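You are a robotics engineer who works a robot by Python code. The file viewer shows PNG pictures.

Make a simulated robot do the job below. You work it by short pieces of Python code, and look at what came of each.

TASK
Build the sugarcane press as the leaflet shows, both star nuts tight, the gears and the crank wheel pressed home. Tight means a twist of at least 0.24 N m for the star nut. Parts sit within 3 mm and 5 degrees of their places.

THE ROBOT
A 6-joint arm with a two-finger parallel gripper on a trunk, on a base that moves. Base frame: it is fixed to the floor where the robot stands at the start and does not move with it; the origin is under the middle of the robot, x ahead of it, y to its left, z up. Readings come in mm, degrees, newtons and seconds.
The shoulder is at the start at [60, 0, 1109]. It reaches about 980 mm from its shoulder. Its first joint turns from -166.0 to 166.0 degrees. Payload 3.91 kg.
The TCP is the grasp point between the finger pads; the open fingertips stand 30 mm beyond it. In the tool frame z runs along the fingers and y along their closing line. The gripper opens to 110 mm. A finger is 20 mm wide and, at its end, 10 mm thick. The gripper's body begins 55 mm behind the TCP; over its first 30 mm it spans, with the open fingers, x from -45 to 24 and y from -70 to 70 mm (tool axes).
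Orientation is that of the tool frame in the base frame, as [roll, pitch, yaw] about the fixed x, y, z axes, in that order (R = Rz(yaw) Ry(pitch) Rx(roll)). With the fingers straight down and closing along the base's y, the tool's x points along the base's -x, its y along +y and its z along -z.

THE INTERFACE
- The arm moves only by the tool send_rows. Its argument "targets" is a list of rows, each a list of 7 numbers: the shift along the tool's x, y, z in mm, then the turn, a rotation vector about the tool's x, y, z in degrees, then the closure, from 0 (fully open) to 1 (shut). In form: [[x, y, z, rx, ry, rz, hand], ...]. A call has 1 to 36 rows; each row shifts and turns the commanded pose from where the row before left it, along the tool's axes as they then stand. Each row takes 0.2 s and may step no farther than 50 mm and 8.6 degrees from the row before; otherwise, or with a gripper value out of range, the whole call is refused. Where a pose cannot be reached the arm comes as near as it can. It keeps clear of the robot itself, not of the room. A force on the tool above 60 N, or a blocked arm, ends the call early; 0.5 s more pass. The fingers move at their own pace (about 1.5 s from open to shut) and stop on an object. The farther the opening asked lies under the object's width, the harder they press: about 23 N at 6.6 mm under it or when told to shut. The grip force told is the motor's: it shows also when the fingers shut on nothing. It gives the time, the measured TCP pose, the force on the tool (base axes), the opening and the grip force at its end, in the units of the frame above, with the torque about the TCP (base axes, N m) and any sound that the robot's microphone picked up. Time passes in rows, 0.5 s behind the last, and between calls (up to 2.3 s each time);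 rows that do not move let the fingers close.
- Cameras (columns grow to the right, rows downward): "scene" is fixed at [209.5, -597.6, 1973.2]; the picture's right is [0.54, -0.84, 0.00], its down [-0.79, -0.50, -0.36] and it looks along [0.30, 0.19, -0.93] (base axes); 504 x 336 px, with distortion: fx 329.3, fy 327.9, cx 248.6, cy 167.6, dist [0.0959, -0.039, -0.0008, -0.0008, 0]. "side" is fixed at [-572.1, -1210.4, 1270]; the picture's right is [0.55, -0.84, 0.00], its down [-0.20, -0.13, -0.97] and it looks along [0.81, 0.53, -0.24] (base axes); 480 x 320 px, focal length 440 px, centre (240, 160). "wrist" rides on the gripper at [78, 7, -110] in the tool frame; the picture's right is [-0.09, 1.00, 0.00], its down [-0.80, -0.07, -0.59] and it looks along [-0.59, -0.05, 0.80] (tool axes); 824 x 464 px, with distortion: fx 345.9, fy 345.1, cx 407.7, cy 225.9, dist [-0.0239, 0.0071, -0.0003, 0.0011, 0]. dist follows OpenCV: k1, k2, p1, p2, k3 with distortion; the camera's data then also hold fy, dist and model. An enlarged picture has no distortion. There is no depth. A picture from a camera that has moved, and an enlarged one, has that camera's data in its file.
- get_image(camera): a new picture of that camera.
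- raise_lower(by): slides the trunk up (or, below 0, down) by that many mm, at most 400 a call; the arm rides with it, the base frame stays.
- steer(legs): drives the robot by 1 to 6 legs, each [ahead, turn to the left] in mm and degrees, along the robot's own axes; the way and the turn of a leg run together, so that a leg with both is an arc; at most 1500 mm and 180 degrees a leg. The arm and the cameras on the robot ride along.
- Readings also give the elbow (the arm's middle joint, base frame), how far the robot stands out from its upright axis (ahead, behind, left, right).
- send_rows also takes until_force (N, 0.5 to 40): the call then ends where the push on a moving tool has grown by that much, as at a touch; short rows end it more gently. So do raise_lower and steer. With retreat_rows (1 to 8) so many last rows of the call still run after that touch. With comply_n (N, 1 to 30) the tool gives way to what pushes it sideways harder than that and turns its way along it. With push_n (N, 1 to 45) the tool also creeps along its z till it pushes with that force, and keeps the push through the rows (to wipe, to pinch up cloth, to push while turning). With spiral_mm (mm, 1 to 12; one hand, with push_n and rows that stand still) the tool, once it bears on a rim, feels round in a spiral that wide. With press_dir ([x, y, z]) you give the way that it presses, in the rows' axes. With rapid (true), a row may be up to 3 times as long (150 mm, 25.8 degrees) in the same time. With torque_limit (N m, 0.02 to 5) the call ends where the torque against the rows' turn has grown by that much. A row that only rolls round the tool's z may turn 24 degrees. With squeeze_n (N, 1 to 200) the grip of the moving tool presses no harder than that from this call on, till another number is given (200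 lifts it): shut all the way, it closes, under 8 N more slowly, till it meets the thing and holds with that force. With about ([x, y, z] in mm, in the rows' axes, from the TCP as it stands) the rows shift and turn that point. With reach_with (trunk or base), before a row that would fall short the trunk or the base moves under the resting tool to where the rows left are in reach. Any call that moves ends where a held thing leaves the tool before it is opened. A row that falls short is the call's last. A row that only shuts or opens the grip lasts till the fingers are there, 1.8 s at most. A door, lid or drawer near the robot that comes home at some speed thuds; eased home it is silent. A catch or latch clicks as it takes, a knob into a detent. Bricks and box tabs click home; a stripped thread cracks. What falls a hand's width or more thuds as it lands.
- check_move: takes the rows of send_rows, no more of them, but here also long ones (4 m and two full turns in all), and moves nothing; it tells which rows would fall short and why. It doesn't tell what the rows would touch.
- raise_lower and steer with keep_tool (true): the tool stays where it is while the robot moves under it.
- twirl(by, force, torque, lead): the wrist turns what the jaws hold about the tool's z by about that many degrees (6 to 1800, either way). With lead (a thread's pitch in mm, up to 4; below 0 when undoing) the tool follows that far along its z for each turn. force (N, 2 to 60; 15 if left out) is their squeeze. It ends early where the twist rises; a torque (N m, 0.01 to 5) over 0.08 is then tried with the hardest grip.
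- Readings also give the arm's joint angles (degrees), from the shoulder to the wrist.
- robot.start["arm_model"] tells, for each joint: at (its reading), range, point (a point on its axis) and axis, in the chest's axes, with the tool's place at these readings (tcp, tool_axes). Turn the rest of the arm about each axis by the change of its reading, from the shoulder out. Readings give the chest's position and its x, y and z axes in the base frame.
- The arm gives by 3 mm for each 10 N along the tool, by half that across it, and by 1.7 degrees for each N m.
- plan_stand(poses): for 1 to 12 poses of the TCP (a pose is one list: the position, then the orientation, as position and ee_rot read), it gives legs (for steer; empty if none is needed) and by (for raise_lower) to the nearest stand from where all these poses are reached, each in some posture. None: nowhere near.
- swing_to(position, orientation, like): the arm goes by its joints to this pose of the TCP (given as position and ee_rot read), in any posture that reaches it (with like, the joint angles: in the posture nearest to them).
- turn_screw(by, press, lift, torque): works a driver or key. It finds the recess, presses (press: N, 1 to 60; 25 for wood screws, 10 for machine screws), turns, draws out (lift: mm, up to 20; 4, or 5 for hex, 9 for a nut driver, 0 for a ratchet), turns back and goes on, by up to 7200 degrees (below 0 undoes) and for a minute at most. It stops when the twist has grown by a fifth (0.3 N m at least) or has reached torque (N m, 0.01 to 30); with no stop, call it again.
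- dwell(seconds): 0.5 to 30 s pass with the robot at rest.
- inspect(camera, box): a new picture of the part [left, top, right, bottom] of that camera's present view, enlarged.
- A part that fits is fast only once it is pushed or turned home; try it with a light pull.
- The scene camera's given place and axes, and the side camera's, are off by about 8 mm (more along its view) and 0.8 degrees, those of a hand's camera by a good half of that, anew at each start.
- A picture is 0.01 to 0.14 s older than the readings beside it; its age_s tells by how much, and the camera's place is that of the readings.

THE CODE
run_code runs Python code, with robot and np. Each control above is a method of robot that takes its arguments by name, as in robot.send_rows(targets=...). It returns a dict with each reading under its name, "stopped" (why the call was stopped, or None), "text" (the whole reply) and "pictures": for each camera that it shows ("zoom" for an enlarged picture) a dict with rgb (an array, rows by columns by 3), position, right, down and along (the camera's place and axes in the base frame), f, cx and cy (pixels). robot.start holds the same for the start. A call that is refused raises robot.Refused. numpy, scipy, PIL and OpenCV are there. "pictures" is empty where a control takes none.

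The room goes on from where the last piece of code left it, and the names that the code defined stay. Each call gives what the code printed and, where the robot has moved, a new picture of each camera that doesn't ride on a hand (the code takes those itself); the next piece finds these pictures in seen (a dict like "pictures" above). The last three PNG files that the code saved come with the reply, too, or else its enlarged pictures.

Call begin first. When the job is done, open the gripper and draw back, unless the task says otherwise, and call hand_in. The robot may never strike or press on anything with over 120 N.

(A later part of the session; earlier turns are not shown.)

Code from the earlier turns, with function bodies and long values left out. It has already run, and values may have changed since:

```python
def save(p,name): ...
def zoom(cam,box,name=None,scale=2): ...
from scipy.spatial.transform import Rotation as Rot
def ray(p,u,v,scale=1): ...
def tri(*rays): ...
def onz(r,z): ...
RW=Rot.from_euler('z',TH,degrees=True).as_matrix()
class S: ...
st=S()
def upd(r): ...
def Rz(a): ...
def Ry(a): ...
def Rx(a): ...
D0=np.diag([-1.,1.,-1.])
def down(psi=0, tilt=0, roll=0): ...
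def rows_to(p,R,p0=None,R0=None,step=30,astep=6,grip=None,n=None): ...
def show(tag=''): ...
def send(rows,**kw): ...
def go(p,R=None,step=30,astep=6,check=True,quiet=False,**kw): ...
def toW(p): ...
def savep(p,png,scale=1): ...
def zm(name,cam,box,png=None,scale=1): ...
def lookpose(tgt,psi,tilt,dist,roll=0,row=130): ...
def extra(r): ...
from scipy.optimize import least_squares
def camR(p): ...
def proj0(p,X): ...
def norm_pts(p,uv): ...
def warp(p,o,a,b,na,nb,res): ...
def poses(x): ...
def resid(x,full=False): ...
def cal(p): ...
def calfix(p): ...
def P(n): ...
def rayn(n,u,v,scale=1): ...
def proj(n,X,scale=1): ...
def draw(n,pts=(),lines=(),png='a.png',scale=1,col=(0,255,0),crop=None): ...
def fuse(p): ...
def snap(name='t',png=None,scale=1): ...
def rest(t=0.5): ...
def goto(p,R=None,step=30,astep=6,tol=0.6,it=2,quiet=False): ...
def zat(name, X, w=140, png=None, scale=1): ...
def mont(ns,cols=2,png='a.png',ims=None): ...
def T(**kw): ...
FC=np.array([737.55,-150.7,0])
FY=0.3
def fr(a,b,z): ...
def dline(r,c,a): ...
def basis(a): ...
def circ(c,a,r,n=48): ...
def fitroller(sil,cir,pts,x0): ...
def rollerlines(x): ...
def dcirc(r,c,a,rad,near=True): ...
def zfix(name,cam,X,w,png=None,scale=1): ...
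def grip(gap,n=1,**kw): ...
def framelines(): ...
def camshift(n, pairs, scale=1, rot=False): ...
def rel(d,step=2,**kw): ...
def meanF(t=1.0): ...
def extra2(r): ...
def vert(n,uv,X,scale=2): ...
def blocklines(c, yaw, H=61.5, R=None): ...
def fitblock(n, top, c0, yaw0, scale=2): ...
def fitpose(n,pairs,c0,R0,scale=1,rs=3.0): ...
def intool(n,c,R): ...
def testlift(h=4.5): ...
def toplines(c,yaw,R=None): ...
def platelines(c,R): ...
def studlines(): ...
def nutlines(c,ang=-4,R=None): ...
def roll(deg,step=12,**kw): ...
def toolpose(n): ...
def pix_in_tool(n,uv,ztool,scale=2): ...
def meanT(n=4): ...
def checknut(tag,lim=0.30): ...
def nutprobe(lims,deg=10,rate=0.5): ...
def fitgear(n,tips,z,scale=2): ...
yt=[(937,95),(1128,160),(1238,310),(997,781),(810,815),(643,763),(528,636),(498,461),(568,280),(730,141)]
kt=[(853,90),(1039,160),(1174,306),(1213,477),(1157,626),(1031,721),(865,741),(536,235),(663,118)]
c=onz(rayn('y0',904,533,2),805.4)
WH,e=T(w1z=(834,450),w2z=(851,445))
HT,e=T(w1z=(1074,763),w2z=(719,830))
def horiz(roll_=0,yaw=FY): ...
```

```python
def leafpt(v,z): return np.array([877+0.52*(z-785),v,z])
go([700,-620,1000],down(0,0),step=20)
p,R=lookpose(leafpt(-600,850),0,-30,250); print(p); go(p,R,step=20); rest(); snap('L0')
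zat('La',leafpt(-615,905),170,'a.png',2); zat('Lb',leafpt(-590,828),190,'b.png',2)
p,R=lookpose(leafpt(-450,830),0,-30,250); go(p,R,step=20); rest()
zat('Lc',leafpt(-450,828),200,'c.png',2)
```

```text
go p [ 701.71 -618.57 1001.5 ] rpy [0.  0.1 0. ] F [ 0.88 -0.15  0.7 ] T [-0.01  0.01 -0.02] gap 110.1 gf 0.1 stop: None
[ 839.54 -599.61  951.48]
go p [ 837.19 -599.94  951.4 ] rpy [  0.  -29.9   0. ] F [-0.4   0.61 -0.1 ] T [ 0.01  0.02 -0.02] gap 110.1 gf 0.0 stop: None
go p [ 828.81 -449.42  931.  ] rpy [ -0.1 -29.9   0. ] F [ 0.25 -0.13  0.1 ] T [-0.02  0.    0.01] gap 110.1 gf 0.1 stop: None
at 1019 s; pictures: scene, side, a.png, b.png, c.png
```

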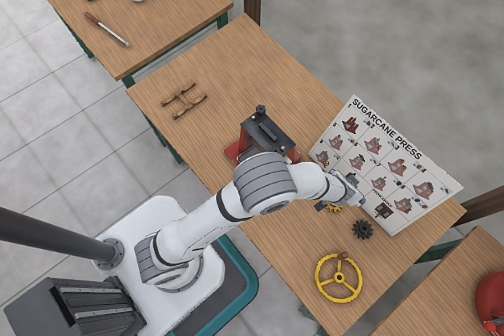

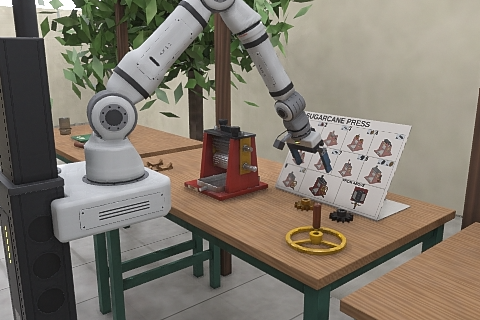

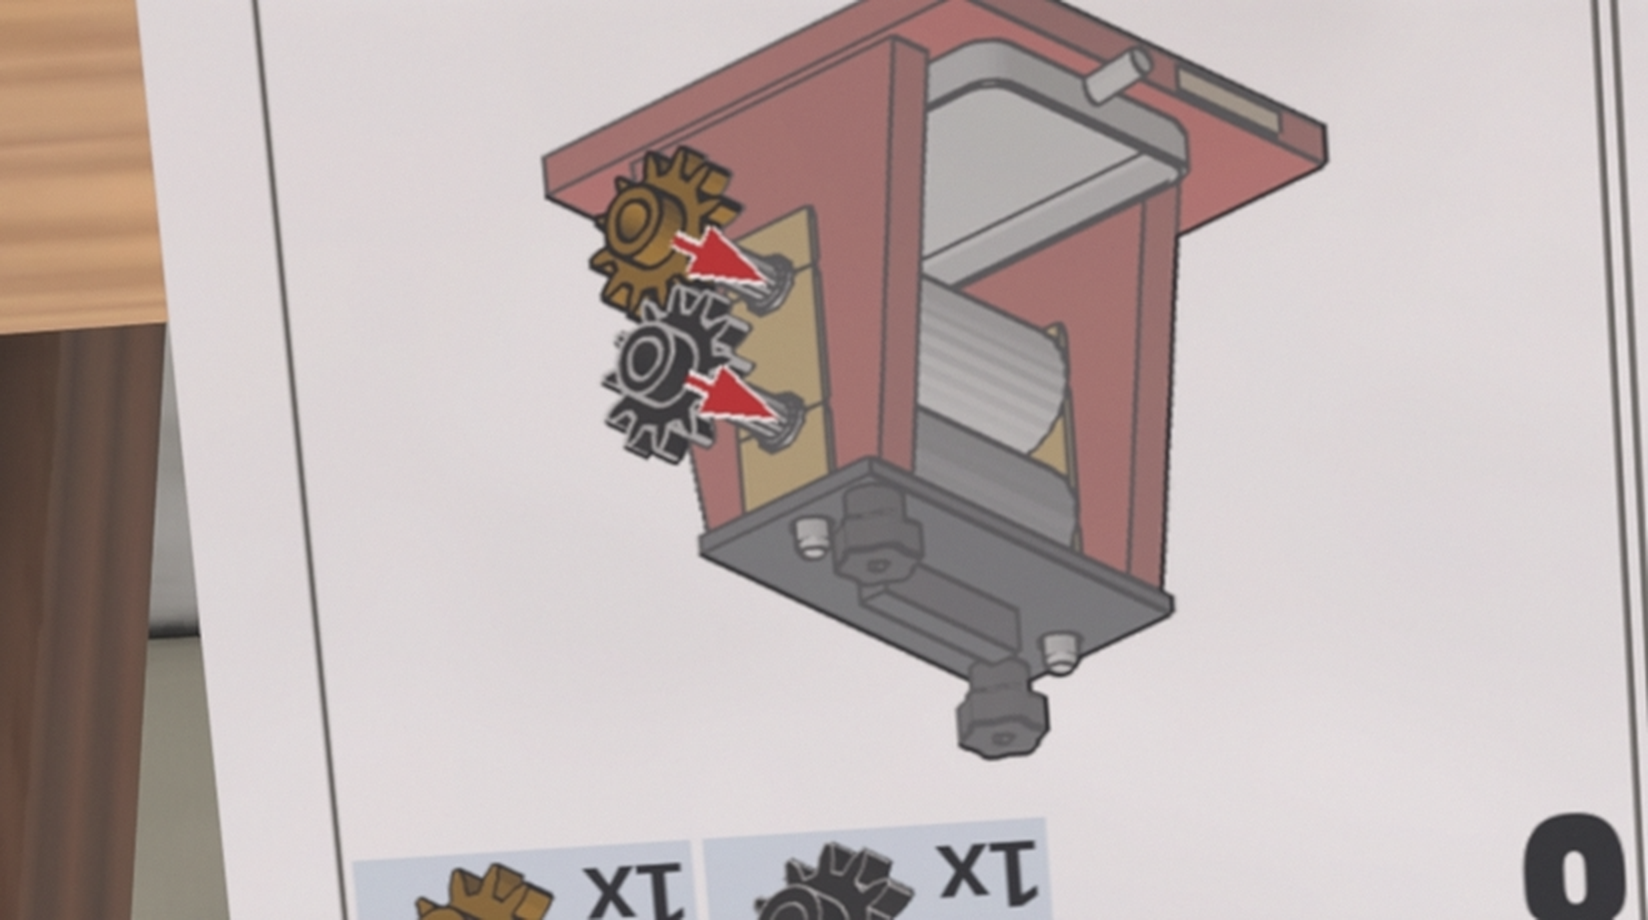

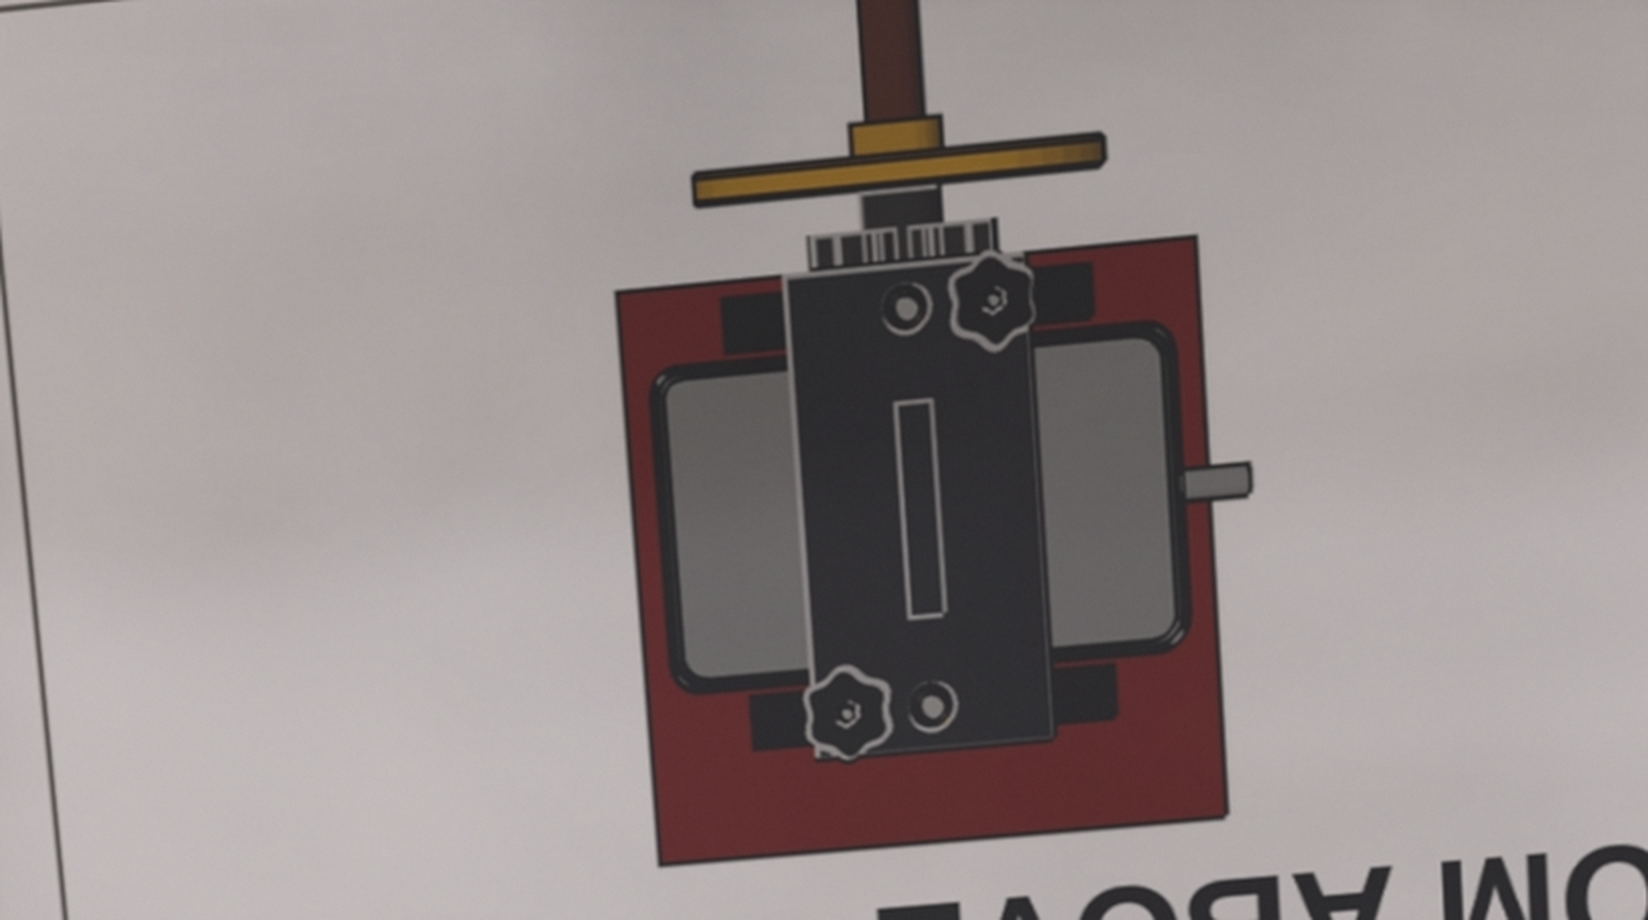

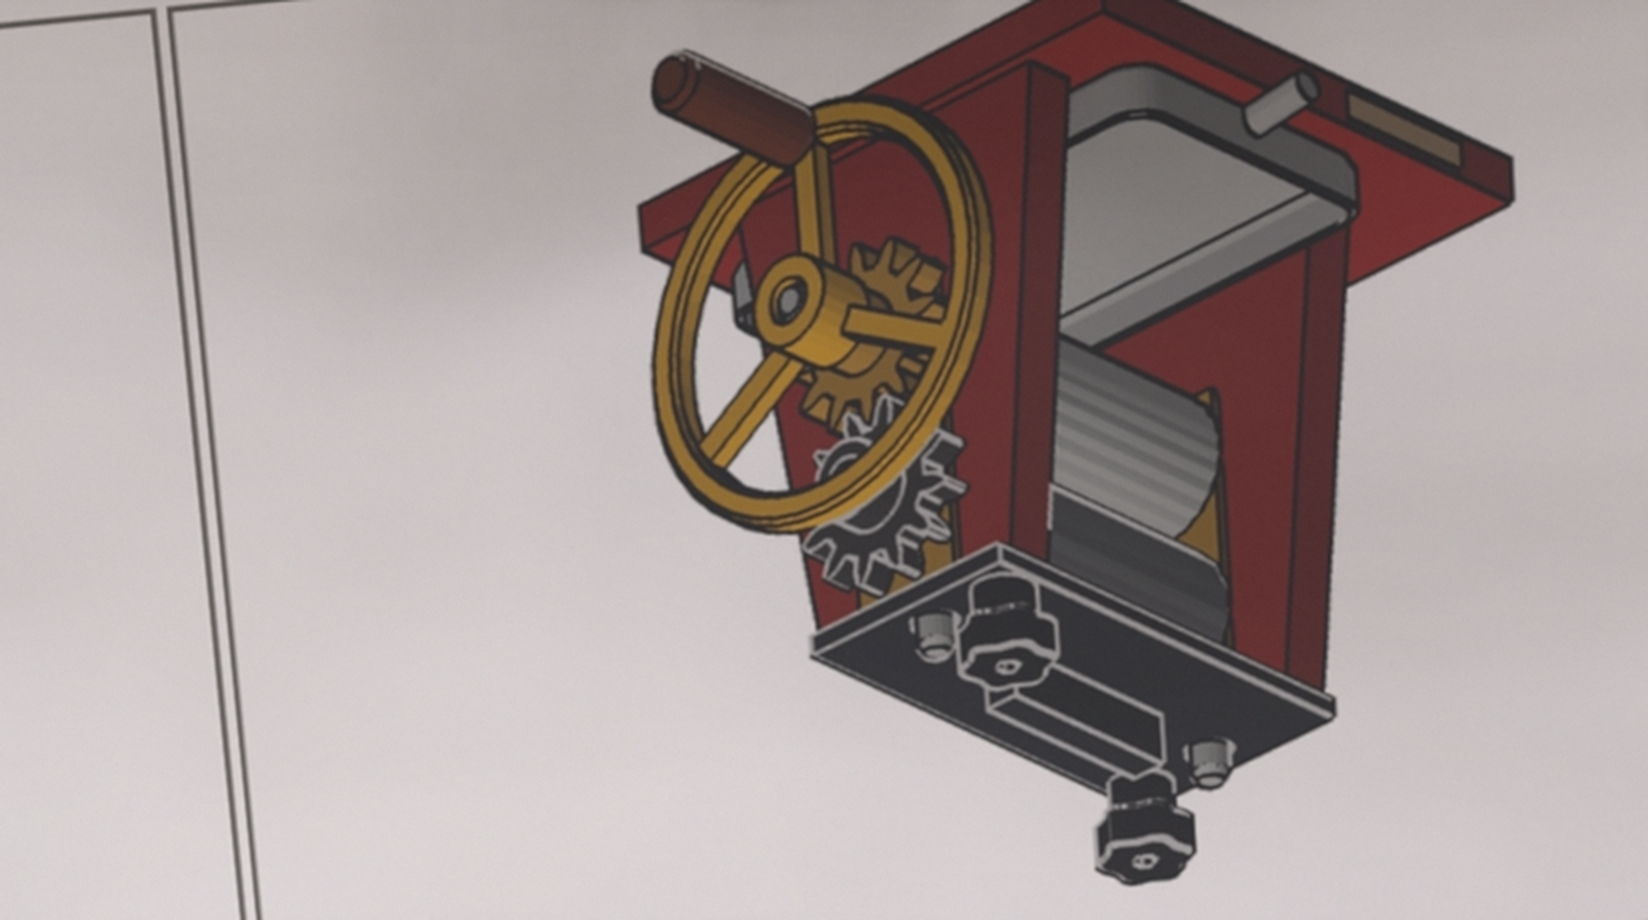

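```python
go([740,-450,1020],down(0,0),step=20); go([738,-430,1020],down(-90,0),astep=7)
rows=rows_to([738,-400,1000],horiz(),astep=5); print(robot.check_move(targets=rows)['text'])
go([738,-400,1000],horiz(),astep=5); rest(); print(st.last['joint angles'])
goto(fr(0,-195,950),horiz(),step=15,it=1); print(st.last['joint angles'],RW.T@np.array(st.last['elbow']))
snap('x0','c.png'); zat('x0z',fr(0,-120,915),260,'a.png',2)
```

```text
go p [ 740.56 -449.42 1021.2 ] rpy [-0.1 -0.3 -0.2] F [-0.42 -0.34 -0.6 ] T [-0.02 -0.03  0.01] gap 110.1 gf 0.0 stop: None
go p [ 738.47 -430.61 1020.  ] rpy [  0.   -0.1 -90.2] F [ 0.05 -0.51  0.  ] T [ 0.01 -0.01 -0.05] gap 110.1 gf 0.0 stop: None
every row is in reach
go p [ 737.43 -401.23  997.9 ] rpy [-136.3   89.9  134.2] F [-0.84  0.37  0.4 ] T [ 0.03 -0.01  0.04] gap 110.1 gf 0.0 stop: None
[33.2, 56.5, 0.0, 92.8, 60.0, 106.5, 26.3]
at p [ 738.17 -344.17  948.78] rpy [148.49  89.59  59.34] F [0.17 0.47 0.5 ] T [-0.01  0.02 -0.01] gap 110.1 gf 0.1 stop: None
[28.1, 60.5, 0.0, 96.1, 62.9, 101.6, 20.5] [ 580.91 -460.79 1274.7 ]
at 1032 s; pictures: scene, side, c.png, a.png
```

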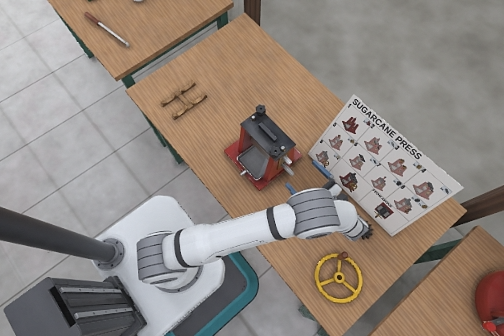

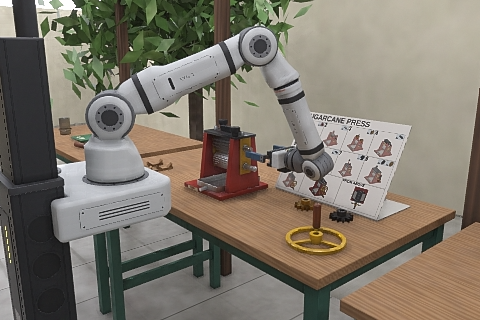

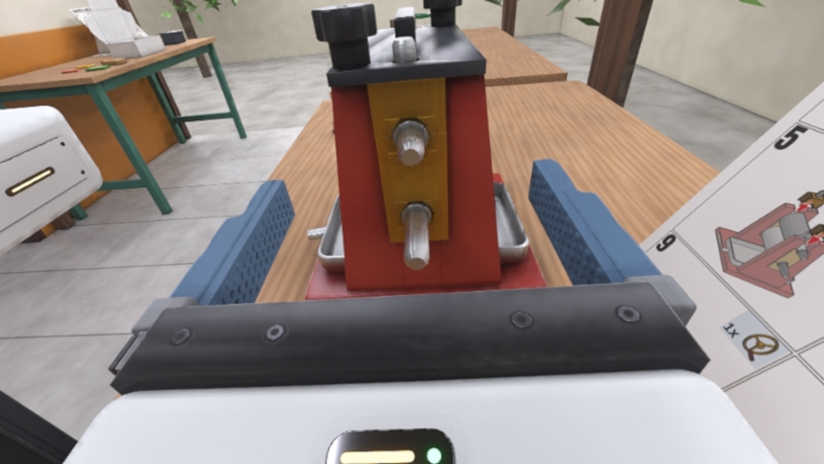

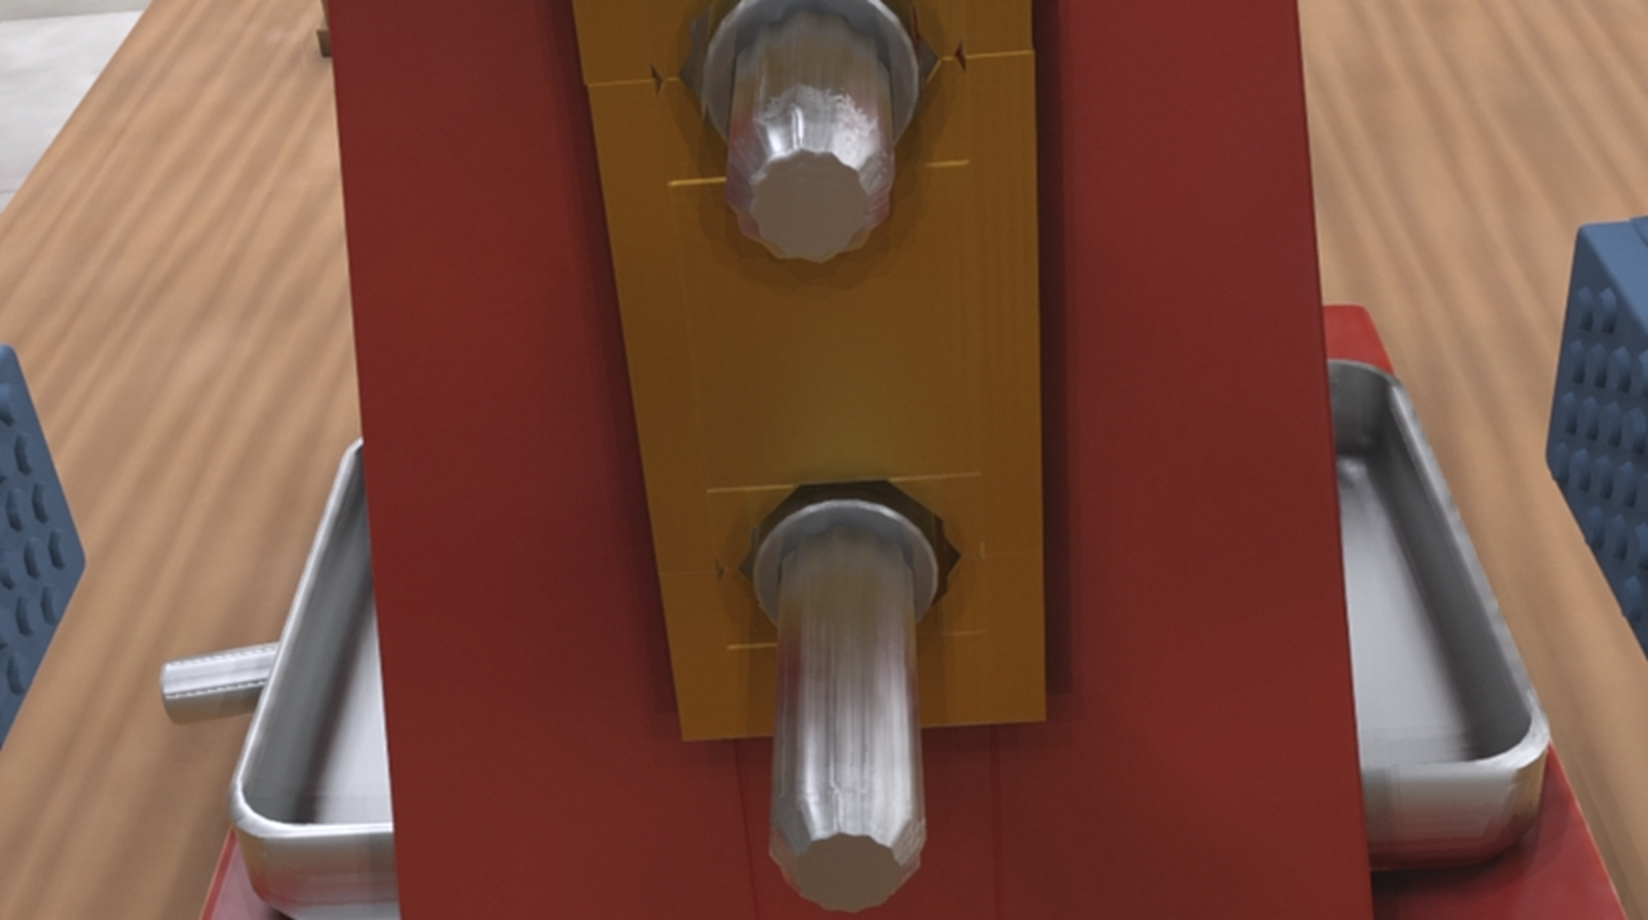

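```python
def show(tag=''):
    r=st.last
    if st.R[2,2]>-0.5: e=np.degrees(Rot.from_matrix(st.R@horiz().T).as_rotvec())
    else: e=Rot.from_matrix(st.R@D0.T).as_euler('xyz',degrees=True)
    print(tag,'p',st.p,'rot',e,'F',st.F,'T',st.T,'gap',r['finger_gap'],'gf',r['gripper_force'],'stop:',r['stopped'])
goto(fr(38,-190,905),horiz(),step=12,it=0); snap('x1'); zat('x1z',fr(0,-125,918),280,'a.png',2)
zfix('t2','side',[700,-480,880],150,'b.png',2)
```

```text
at p [ 776.75 -341.93  904.64] rot [-0.33 -0.25 -0.24] F [-0.33  0.74  0.8 ] T [-0.02  0.02  0.  ] gap 110.1 gf 0.0 stop: None
at 1034 s; pictures: scene, side, a.png, b.png
```

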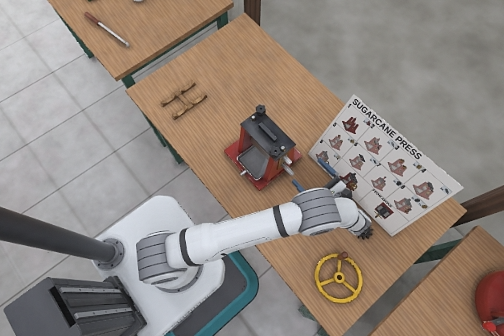

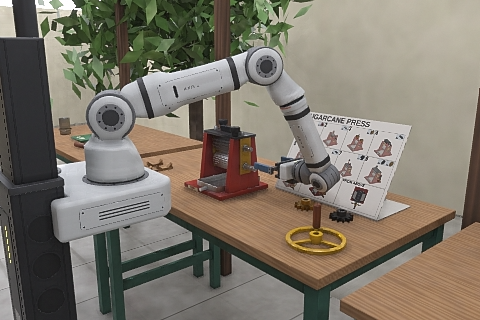

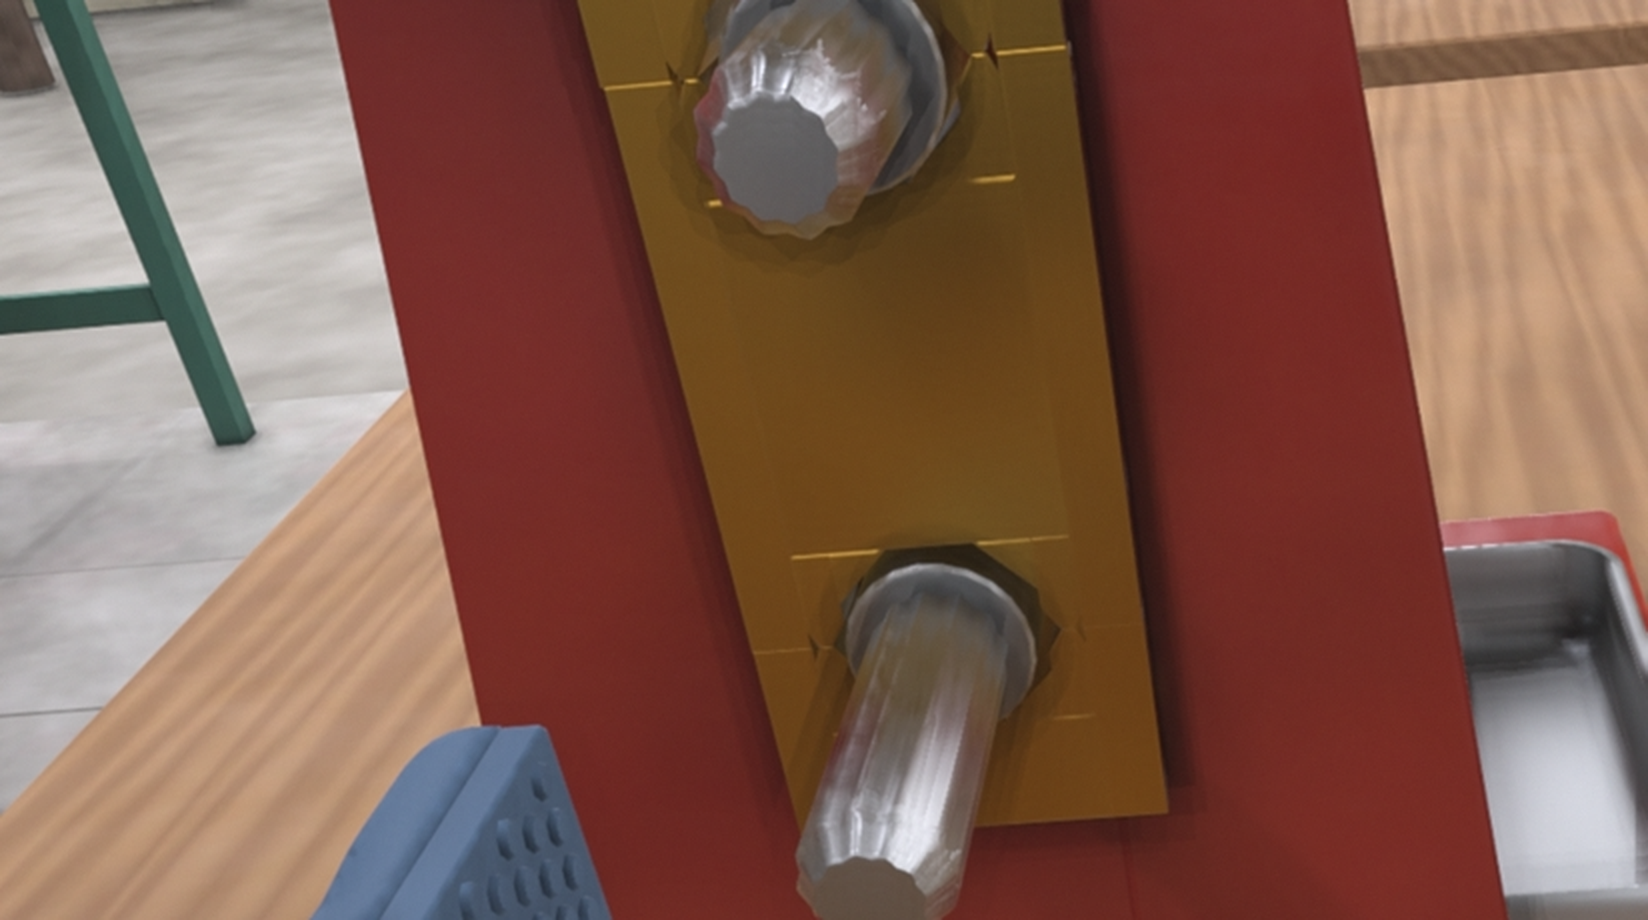

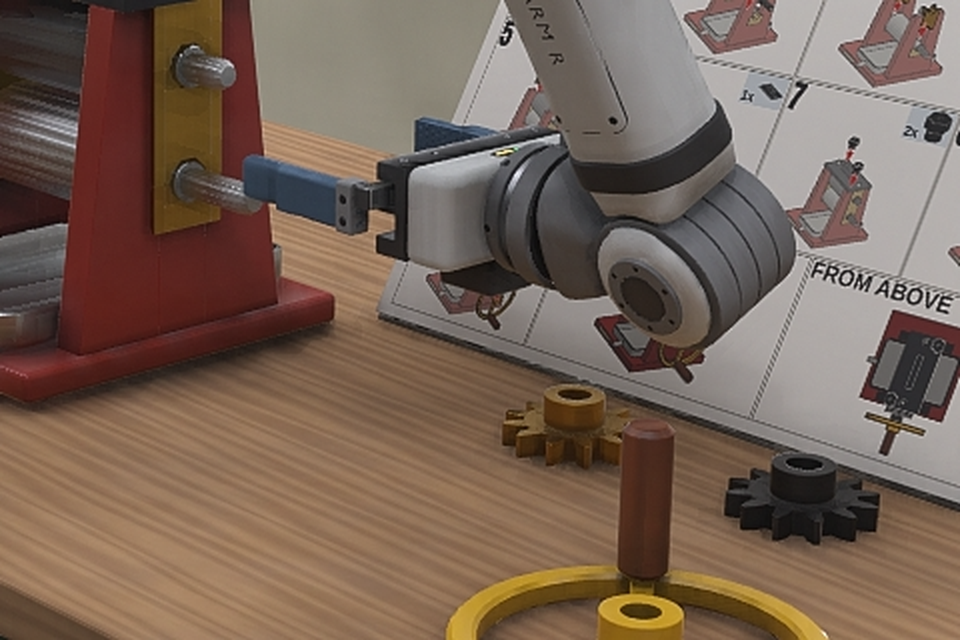

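```python
def tofr(X): return Rz(-FY)@(X-FC)
UT,e=T(x0z=(812,205),x1z=(775,158)); print('upper tip',UT,tofr(UT),e)
def onv(r,b):
    o,d=r; n=Rz(FY)@np.array([0,1.,0]); return o+d*((b-(o-FC)@n)/(d@n))
print('upper by plane',tofr(onv(rayn('x0z',812,205,2),-119.8)),tofr(onv(rayn('x1z',775,158,2),-119.8)))
print('lower by plane',tofr(onv(rayn('x0z',849,873,2),-142.8)),tofr(onv(rayn('x1z',871,902,2),-142.8)), tofr(T(x0z=(849,873),x1z=(871,902))[0]))
for a,b in [((588,85),(605,88)),((1033,50),(1066,46)),((683,740),None),((1045,720),(1168,812))]:
    print('block pt',tofr(onv(rayn('x0z',*a,2),-88.4)), None if b is None else tofr(T(x0z=a,x1z=b)[0]))
KG=np.array([818.1,-583.85,805.4]); KP=-11.4; YG=np.array([809.35,-450.8,805.4]); YP=-7.5
def gearlines(c,R):
    # c: centre of the hub's top; R: third column along the hub, first toward a tooth
    L=[circ(c,R[:,2],15),circ(c,R[:,2],8.5)]
    for k in range(12):
        a=np.radians(30*k); d=R@[np.cos(a),np.sin(a),0]; L.append(np.array([c-13.5*R[:,2]+24.6*d,c-13.5*R[:,2]+35.2*d]))
    return L
go(fr(30,-230,1000),horiz(),step=15); go([780,-500,1000],down(-90,0),astep=5)
kpsi=KP+15-90
go([KG[0]-10,KG[1],930],down(kpsi),step=15); grip(48)
r=go([KG[0],KG[1],870],down(kpsi),step=8,until_force=4); rest(); show()
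zat('t',KG,280); draw('t',lines=gearlines(KG,Rz(KP)),scale=2); zfix('t2','side',KG+[0,0,80],120,'b.png',2)
```

```text
upper tip [ 738.76 -275.    945.12] [   0.56 -124.3   945.12] [0.06, 0.06]
upper by plane [   0.31 -119.8   942.98] [  -0.55 -119.8   944.12]
lower by plane [  -0.64 -142.8   880.86] [  -1.19 -142.8   881.82] [  -0.4  -145.72  883.66]
block pt [-23.36 -88.4  943.64] [-22.59 -92.78 945.5 ]
block pt [ 22.94 -88.4  943.83] [ 22.74 -92.29 945.43]
block pt [-23.46 -88.4  855.39] None
block pt [ 22.88 -88.4  855.39] [ 22.73 -91.8  858.23]
go p [ 768.49 -378.66 1000.7 ] rot [-0.23  0.2  -0.4 ] F [-0.2  -0.37 -1.  ] T [ 0.02 -0.    0.04] gap 110.1 gf 0.2 stop: None
go p [ 781.15 -500.8   999.6 ] rot [  0.    0.6 -89.7] F [0.58 0.49 0.5 ] T [0.   0.03 0.  ] gap 110.1 gf 0.0 stop: None
go p [ 808.47 -583.31  929.8 ] rot [ -0.    0.1 -86.3] F [ 0.87  0.58 -0.8 ] T [-0.01  0.05  0.01] gap 110.1 gf 0.1 stop: None
   >> mean force: [0.11, -0.07, -0.01]
grip p [ 807.23 -583.69  930.8 ] rot [ -0.    0.1 -86.2] F [ 0.3  -0.64  0.7 ] T [ 0.02 -0.01  0.03] gap 48.4 gf 0.2 stop: None
go p [ 820.14 -584.56  870.2 ] rot [ -0.    0.1 -86.2] F [-0.18  0.57  0.  ] T [ 0.01 -0.01  0.01] gap 48.4 gf 0.0 stop: None
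 p [ 820.42 -585.16  868.36] rot [ -0.06   0.1  -86.26] F [ 0.37  0.84 -0.4 ] T [-0.02  0.03  0.01] gap 48.4 gf 0.0 stop: None
at 1047 s; pictures: scene, side, a.png, b.png
```

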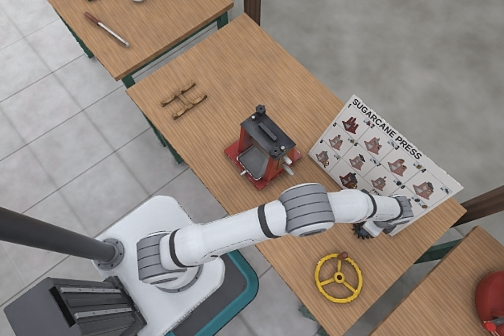

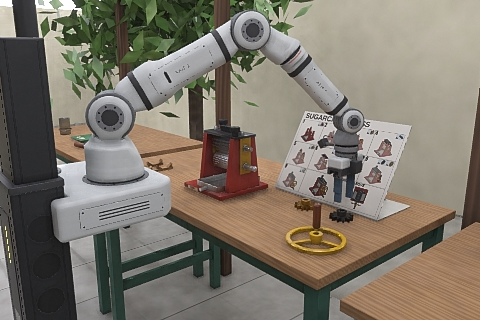

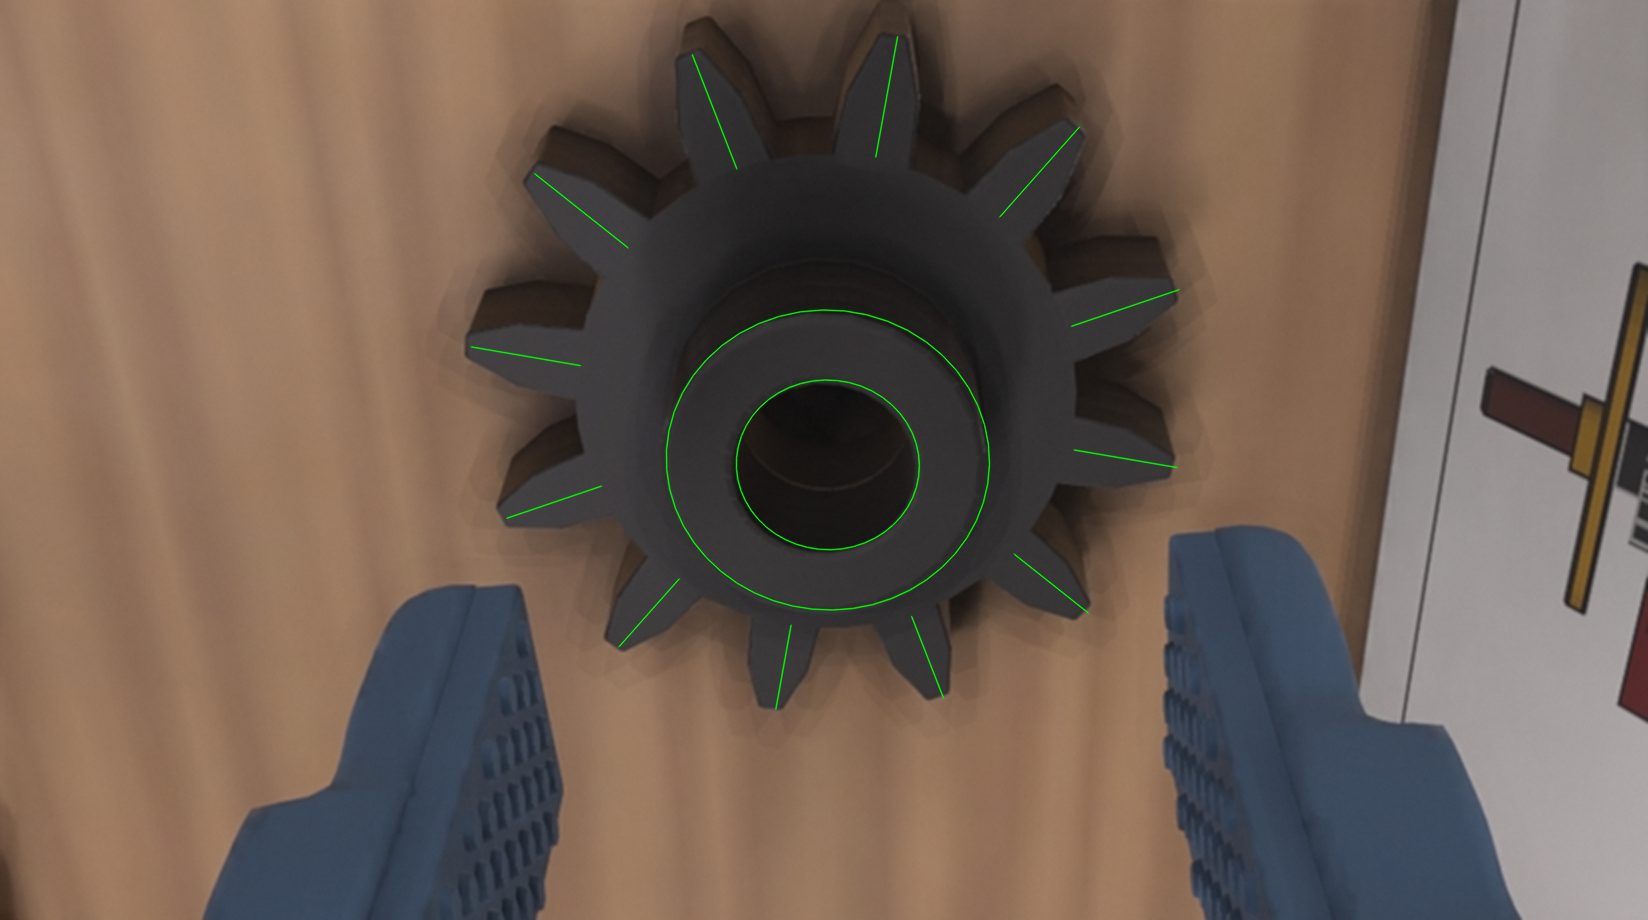

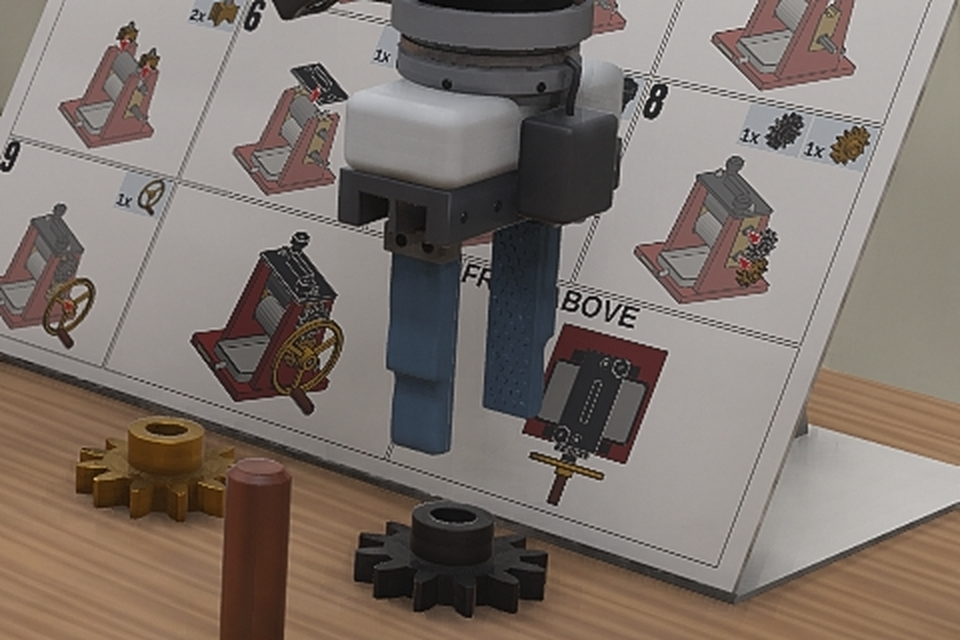

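```python
r=go([817.5,-583.3,832],down(kpsi),step=6,until_force=4); rest(); show()
r=rel([0,0,-13],step=1,until_force=2.5); meanF()
rel([0,0,0.5]); grip(0); meanF(); zm('n0','wrist',[270,70,550,260])
testlift(4); zm('n1','wrist',[270,70,550,260],'b.png',2); mont(['n0','n1'])
```

```text
go p [ 816.72 -583.62  831.9 ] rot [  0.4  -0.3 -86.7] F [0.02 0.95 0.1 ] T [-0.01  0.01  0.01] gap 48.4 gf 0.1 stop: None
 p [ 817.74 -583.11  831.9 ] rot [  0.36  -0.29 -86.72] F [-0.58  0.87  0.5 ] T [-0.03 -0.02  0.04] gap 48.4 gf 0.0 stop: None
   >> stopped in row 13: the force on the tool changed by as much as was asked; the commanded pose now lies on the row's line, as far along as the tool got
rel p [ 816.03 -583.41  821.1 ] rot [  0.3  -0.3 -86.7] F [0.33 0.62 0.6 ] T [0.01 0.02 0.  ] gap 48.4 gf 0.3 stop: stopped in row 13: the force on the tool changed by as much as was asked; the commanded pose now lies on the row's line, as far along as the tool got
  p [ 817.49 -582.79  820.69] Fmean [-0.35 -0.32  0.75] T [-0.01  0.08  0.  ] gap 48.4
rel p [ 817.65 -583.23  823.4 ] rot [  0.4  -0.3 -86.7] F [-0.08  0.6   0.2 ] T [ 0.01 -0.02  0.  ] gap 48.3 gf 0.0 stop: None
   >> mean force: [-0.19, 0.09, -0.07]
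grip p [ 817.34 -582.9   822.9 ] rot [  0.4  -0.3 -86.7] F [-0.36 -0.53  0.6 ] T [-0.03  0.07  0.03] gap 29.6 gf 22.5 stop: None
  p [ 817.76 -582.54  821.29] Fmean [-0.27  0.41  0.86] T [-0.04  0.09  0.01] gap 29.6
rel p [ 816.67 -583.11  826.2 ] rot [  0.4  -0.3 -86.7] F [-0.95  0.02 -1.5 ] T [ 0.   -0.04 -0.02] gap 29.6 gf 23.2 stop: None
  p [ 817.48 -583.07  825.45] Fmean [ 0.27  0.1  -1.68] T [-0.02 -0.01 -0.01] gap 29.6
  p [ 818.17 -583.51  826.3 ] Fmean [ 0.08 -0.02 -2.18] T [-0.01 -0.02  0.01] gap 29.6
tile 824 460
at 1061 s; pictures: scene, side, b.png, a.png
```

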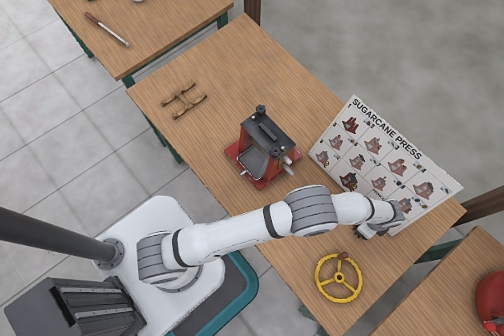

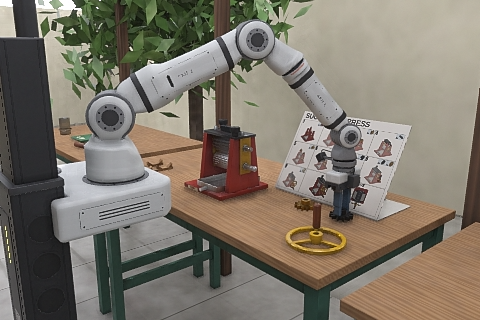

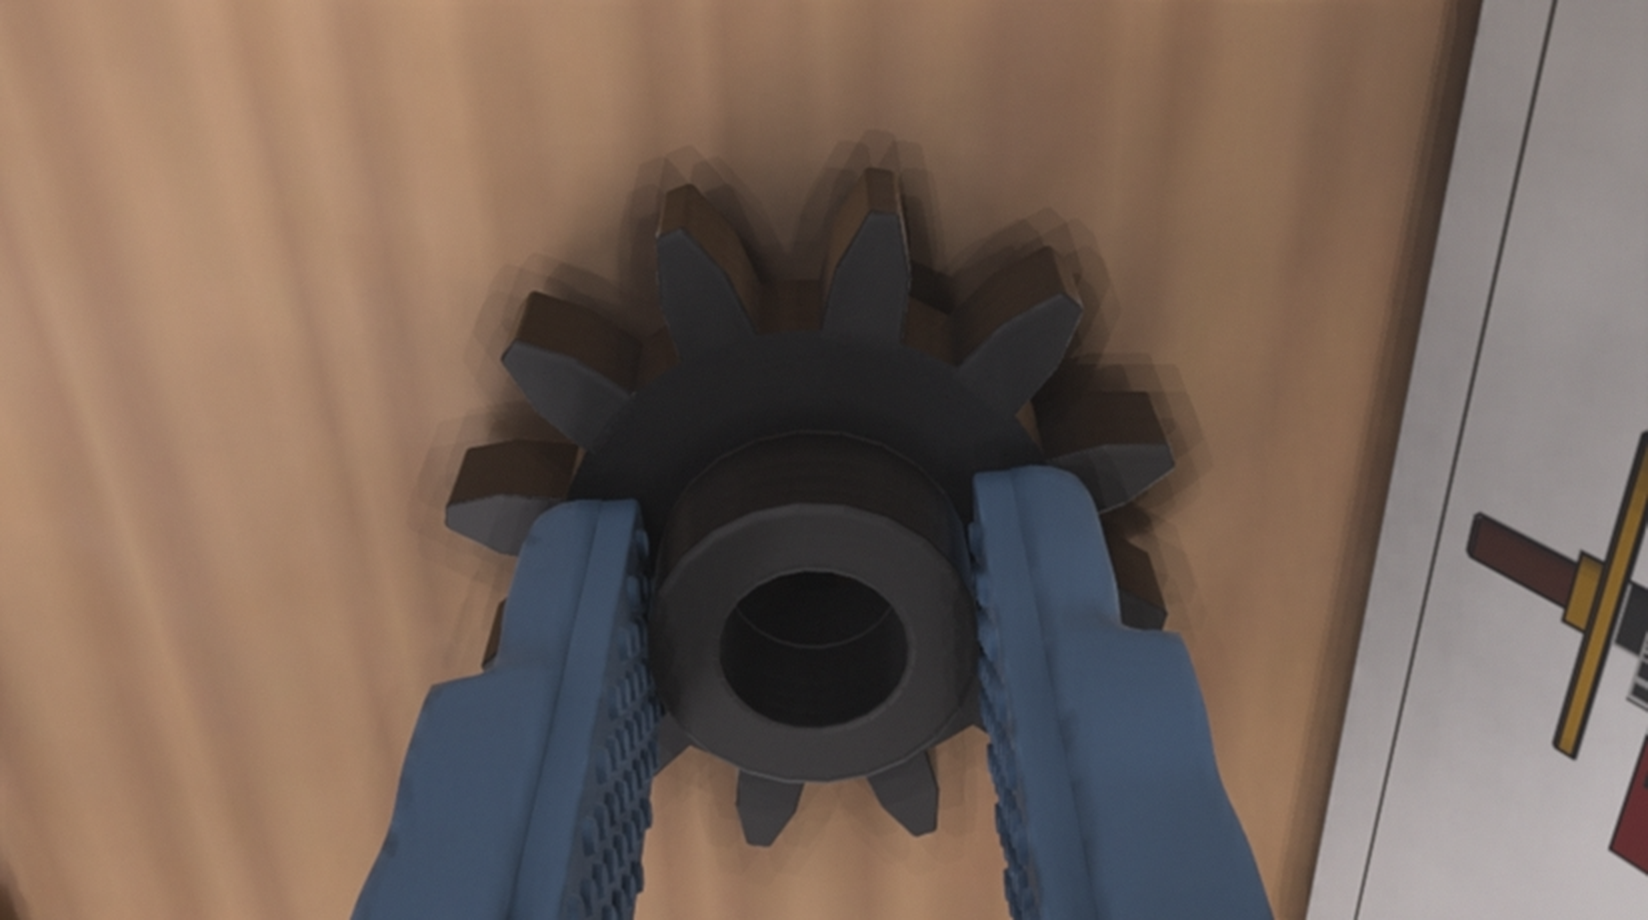

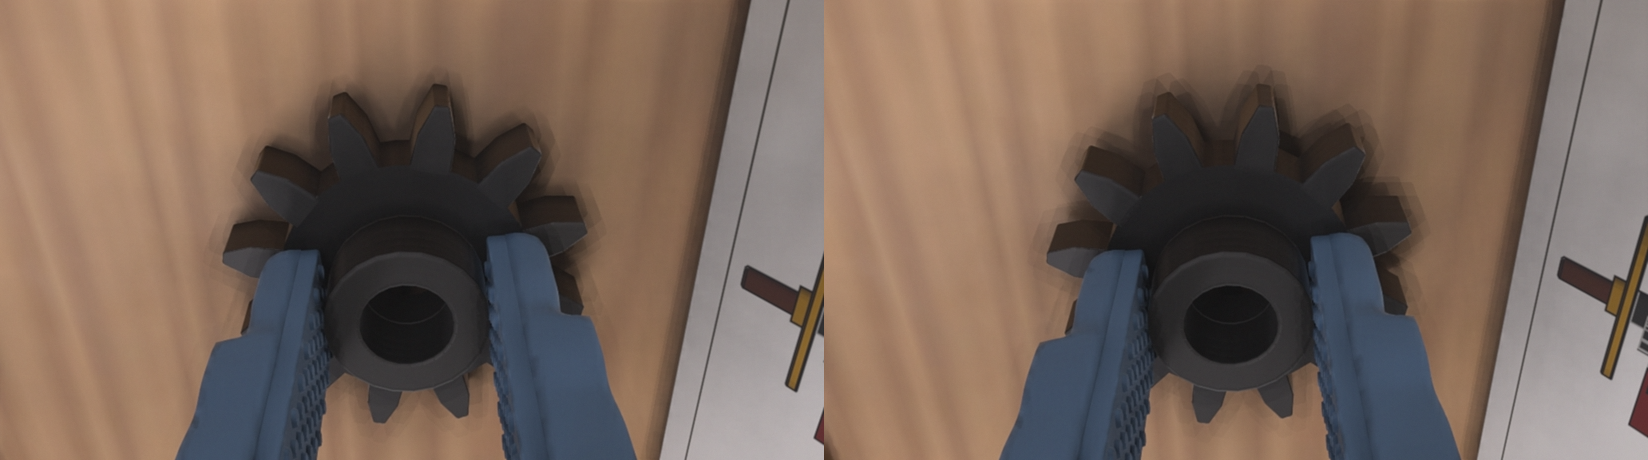

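```python
show()
```

```text
 p [ 818.17 -583.51  826.3 ] rot [  0.34  -0.33 -86.77] F [ 0.19  0.06 -1.6 ] T [-0.01 -0.02  0.01] gap 29.6 gf 23.3 stop: None
at 1061 s; pictures: none, as the robot has not moved
```

```python
go([812,-583.5,900],step=15); go([770,-560,1020],down(-88),step=25); rest(); meanF()
snap('g1','a.png',2)
print(pix_in_tool('n1',(814,649),16.5))
for uv in [(672,232),(881,212),(1072,303),(1170,457),(447,515),(507,350),(760,845),(927,831)]:
    print(uv,pix_in_tool('n1',uv,30))
```

```text
go p [ 812.74 -582.22  900.9 ] rot [  0.3  -0.3 -86.7] F [-0.18  0.26 -1.9 ] T [0.03 0.01 0.02] gap 29.6 gf 23.0 stop: None
go p [ 768.39 -559.28 1017.9 ] rot [  0.2  -0.2 -87.7] F [-0.66  0.11 -2.2 ] T [ 0.02 -0.01 -0.03] gap 29.6 gf 23.3 stop: None
  p [ 768.29 -559.73 1018.44] Fmean [-0.11 -0.33 -2.16] T [-0.02  0.02 -0.02] gap 29.6
[-0.77  0.48 16.5 ]
(672, 232) [33.66 -8.72 30.  ]
(881, 212) [33.84  9.13 30.  ]
(1072, 303) [24.45 25.25 30.  ]
(1170, 457) [ 8.82 34.37 30.  ]
(447, 515) [  8.54 -33.82  30.  ]
(507, 350) [ 24.39 -24.85  30.  ]
(760, 845) [-34.49  -8.51  30.  ]
(927, 831) [-34.03   9.83  30.  ]
at 1066 s; pictures: scene, side, a.png
```

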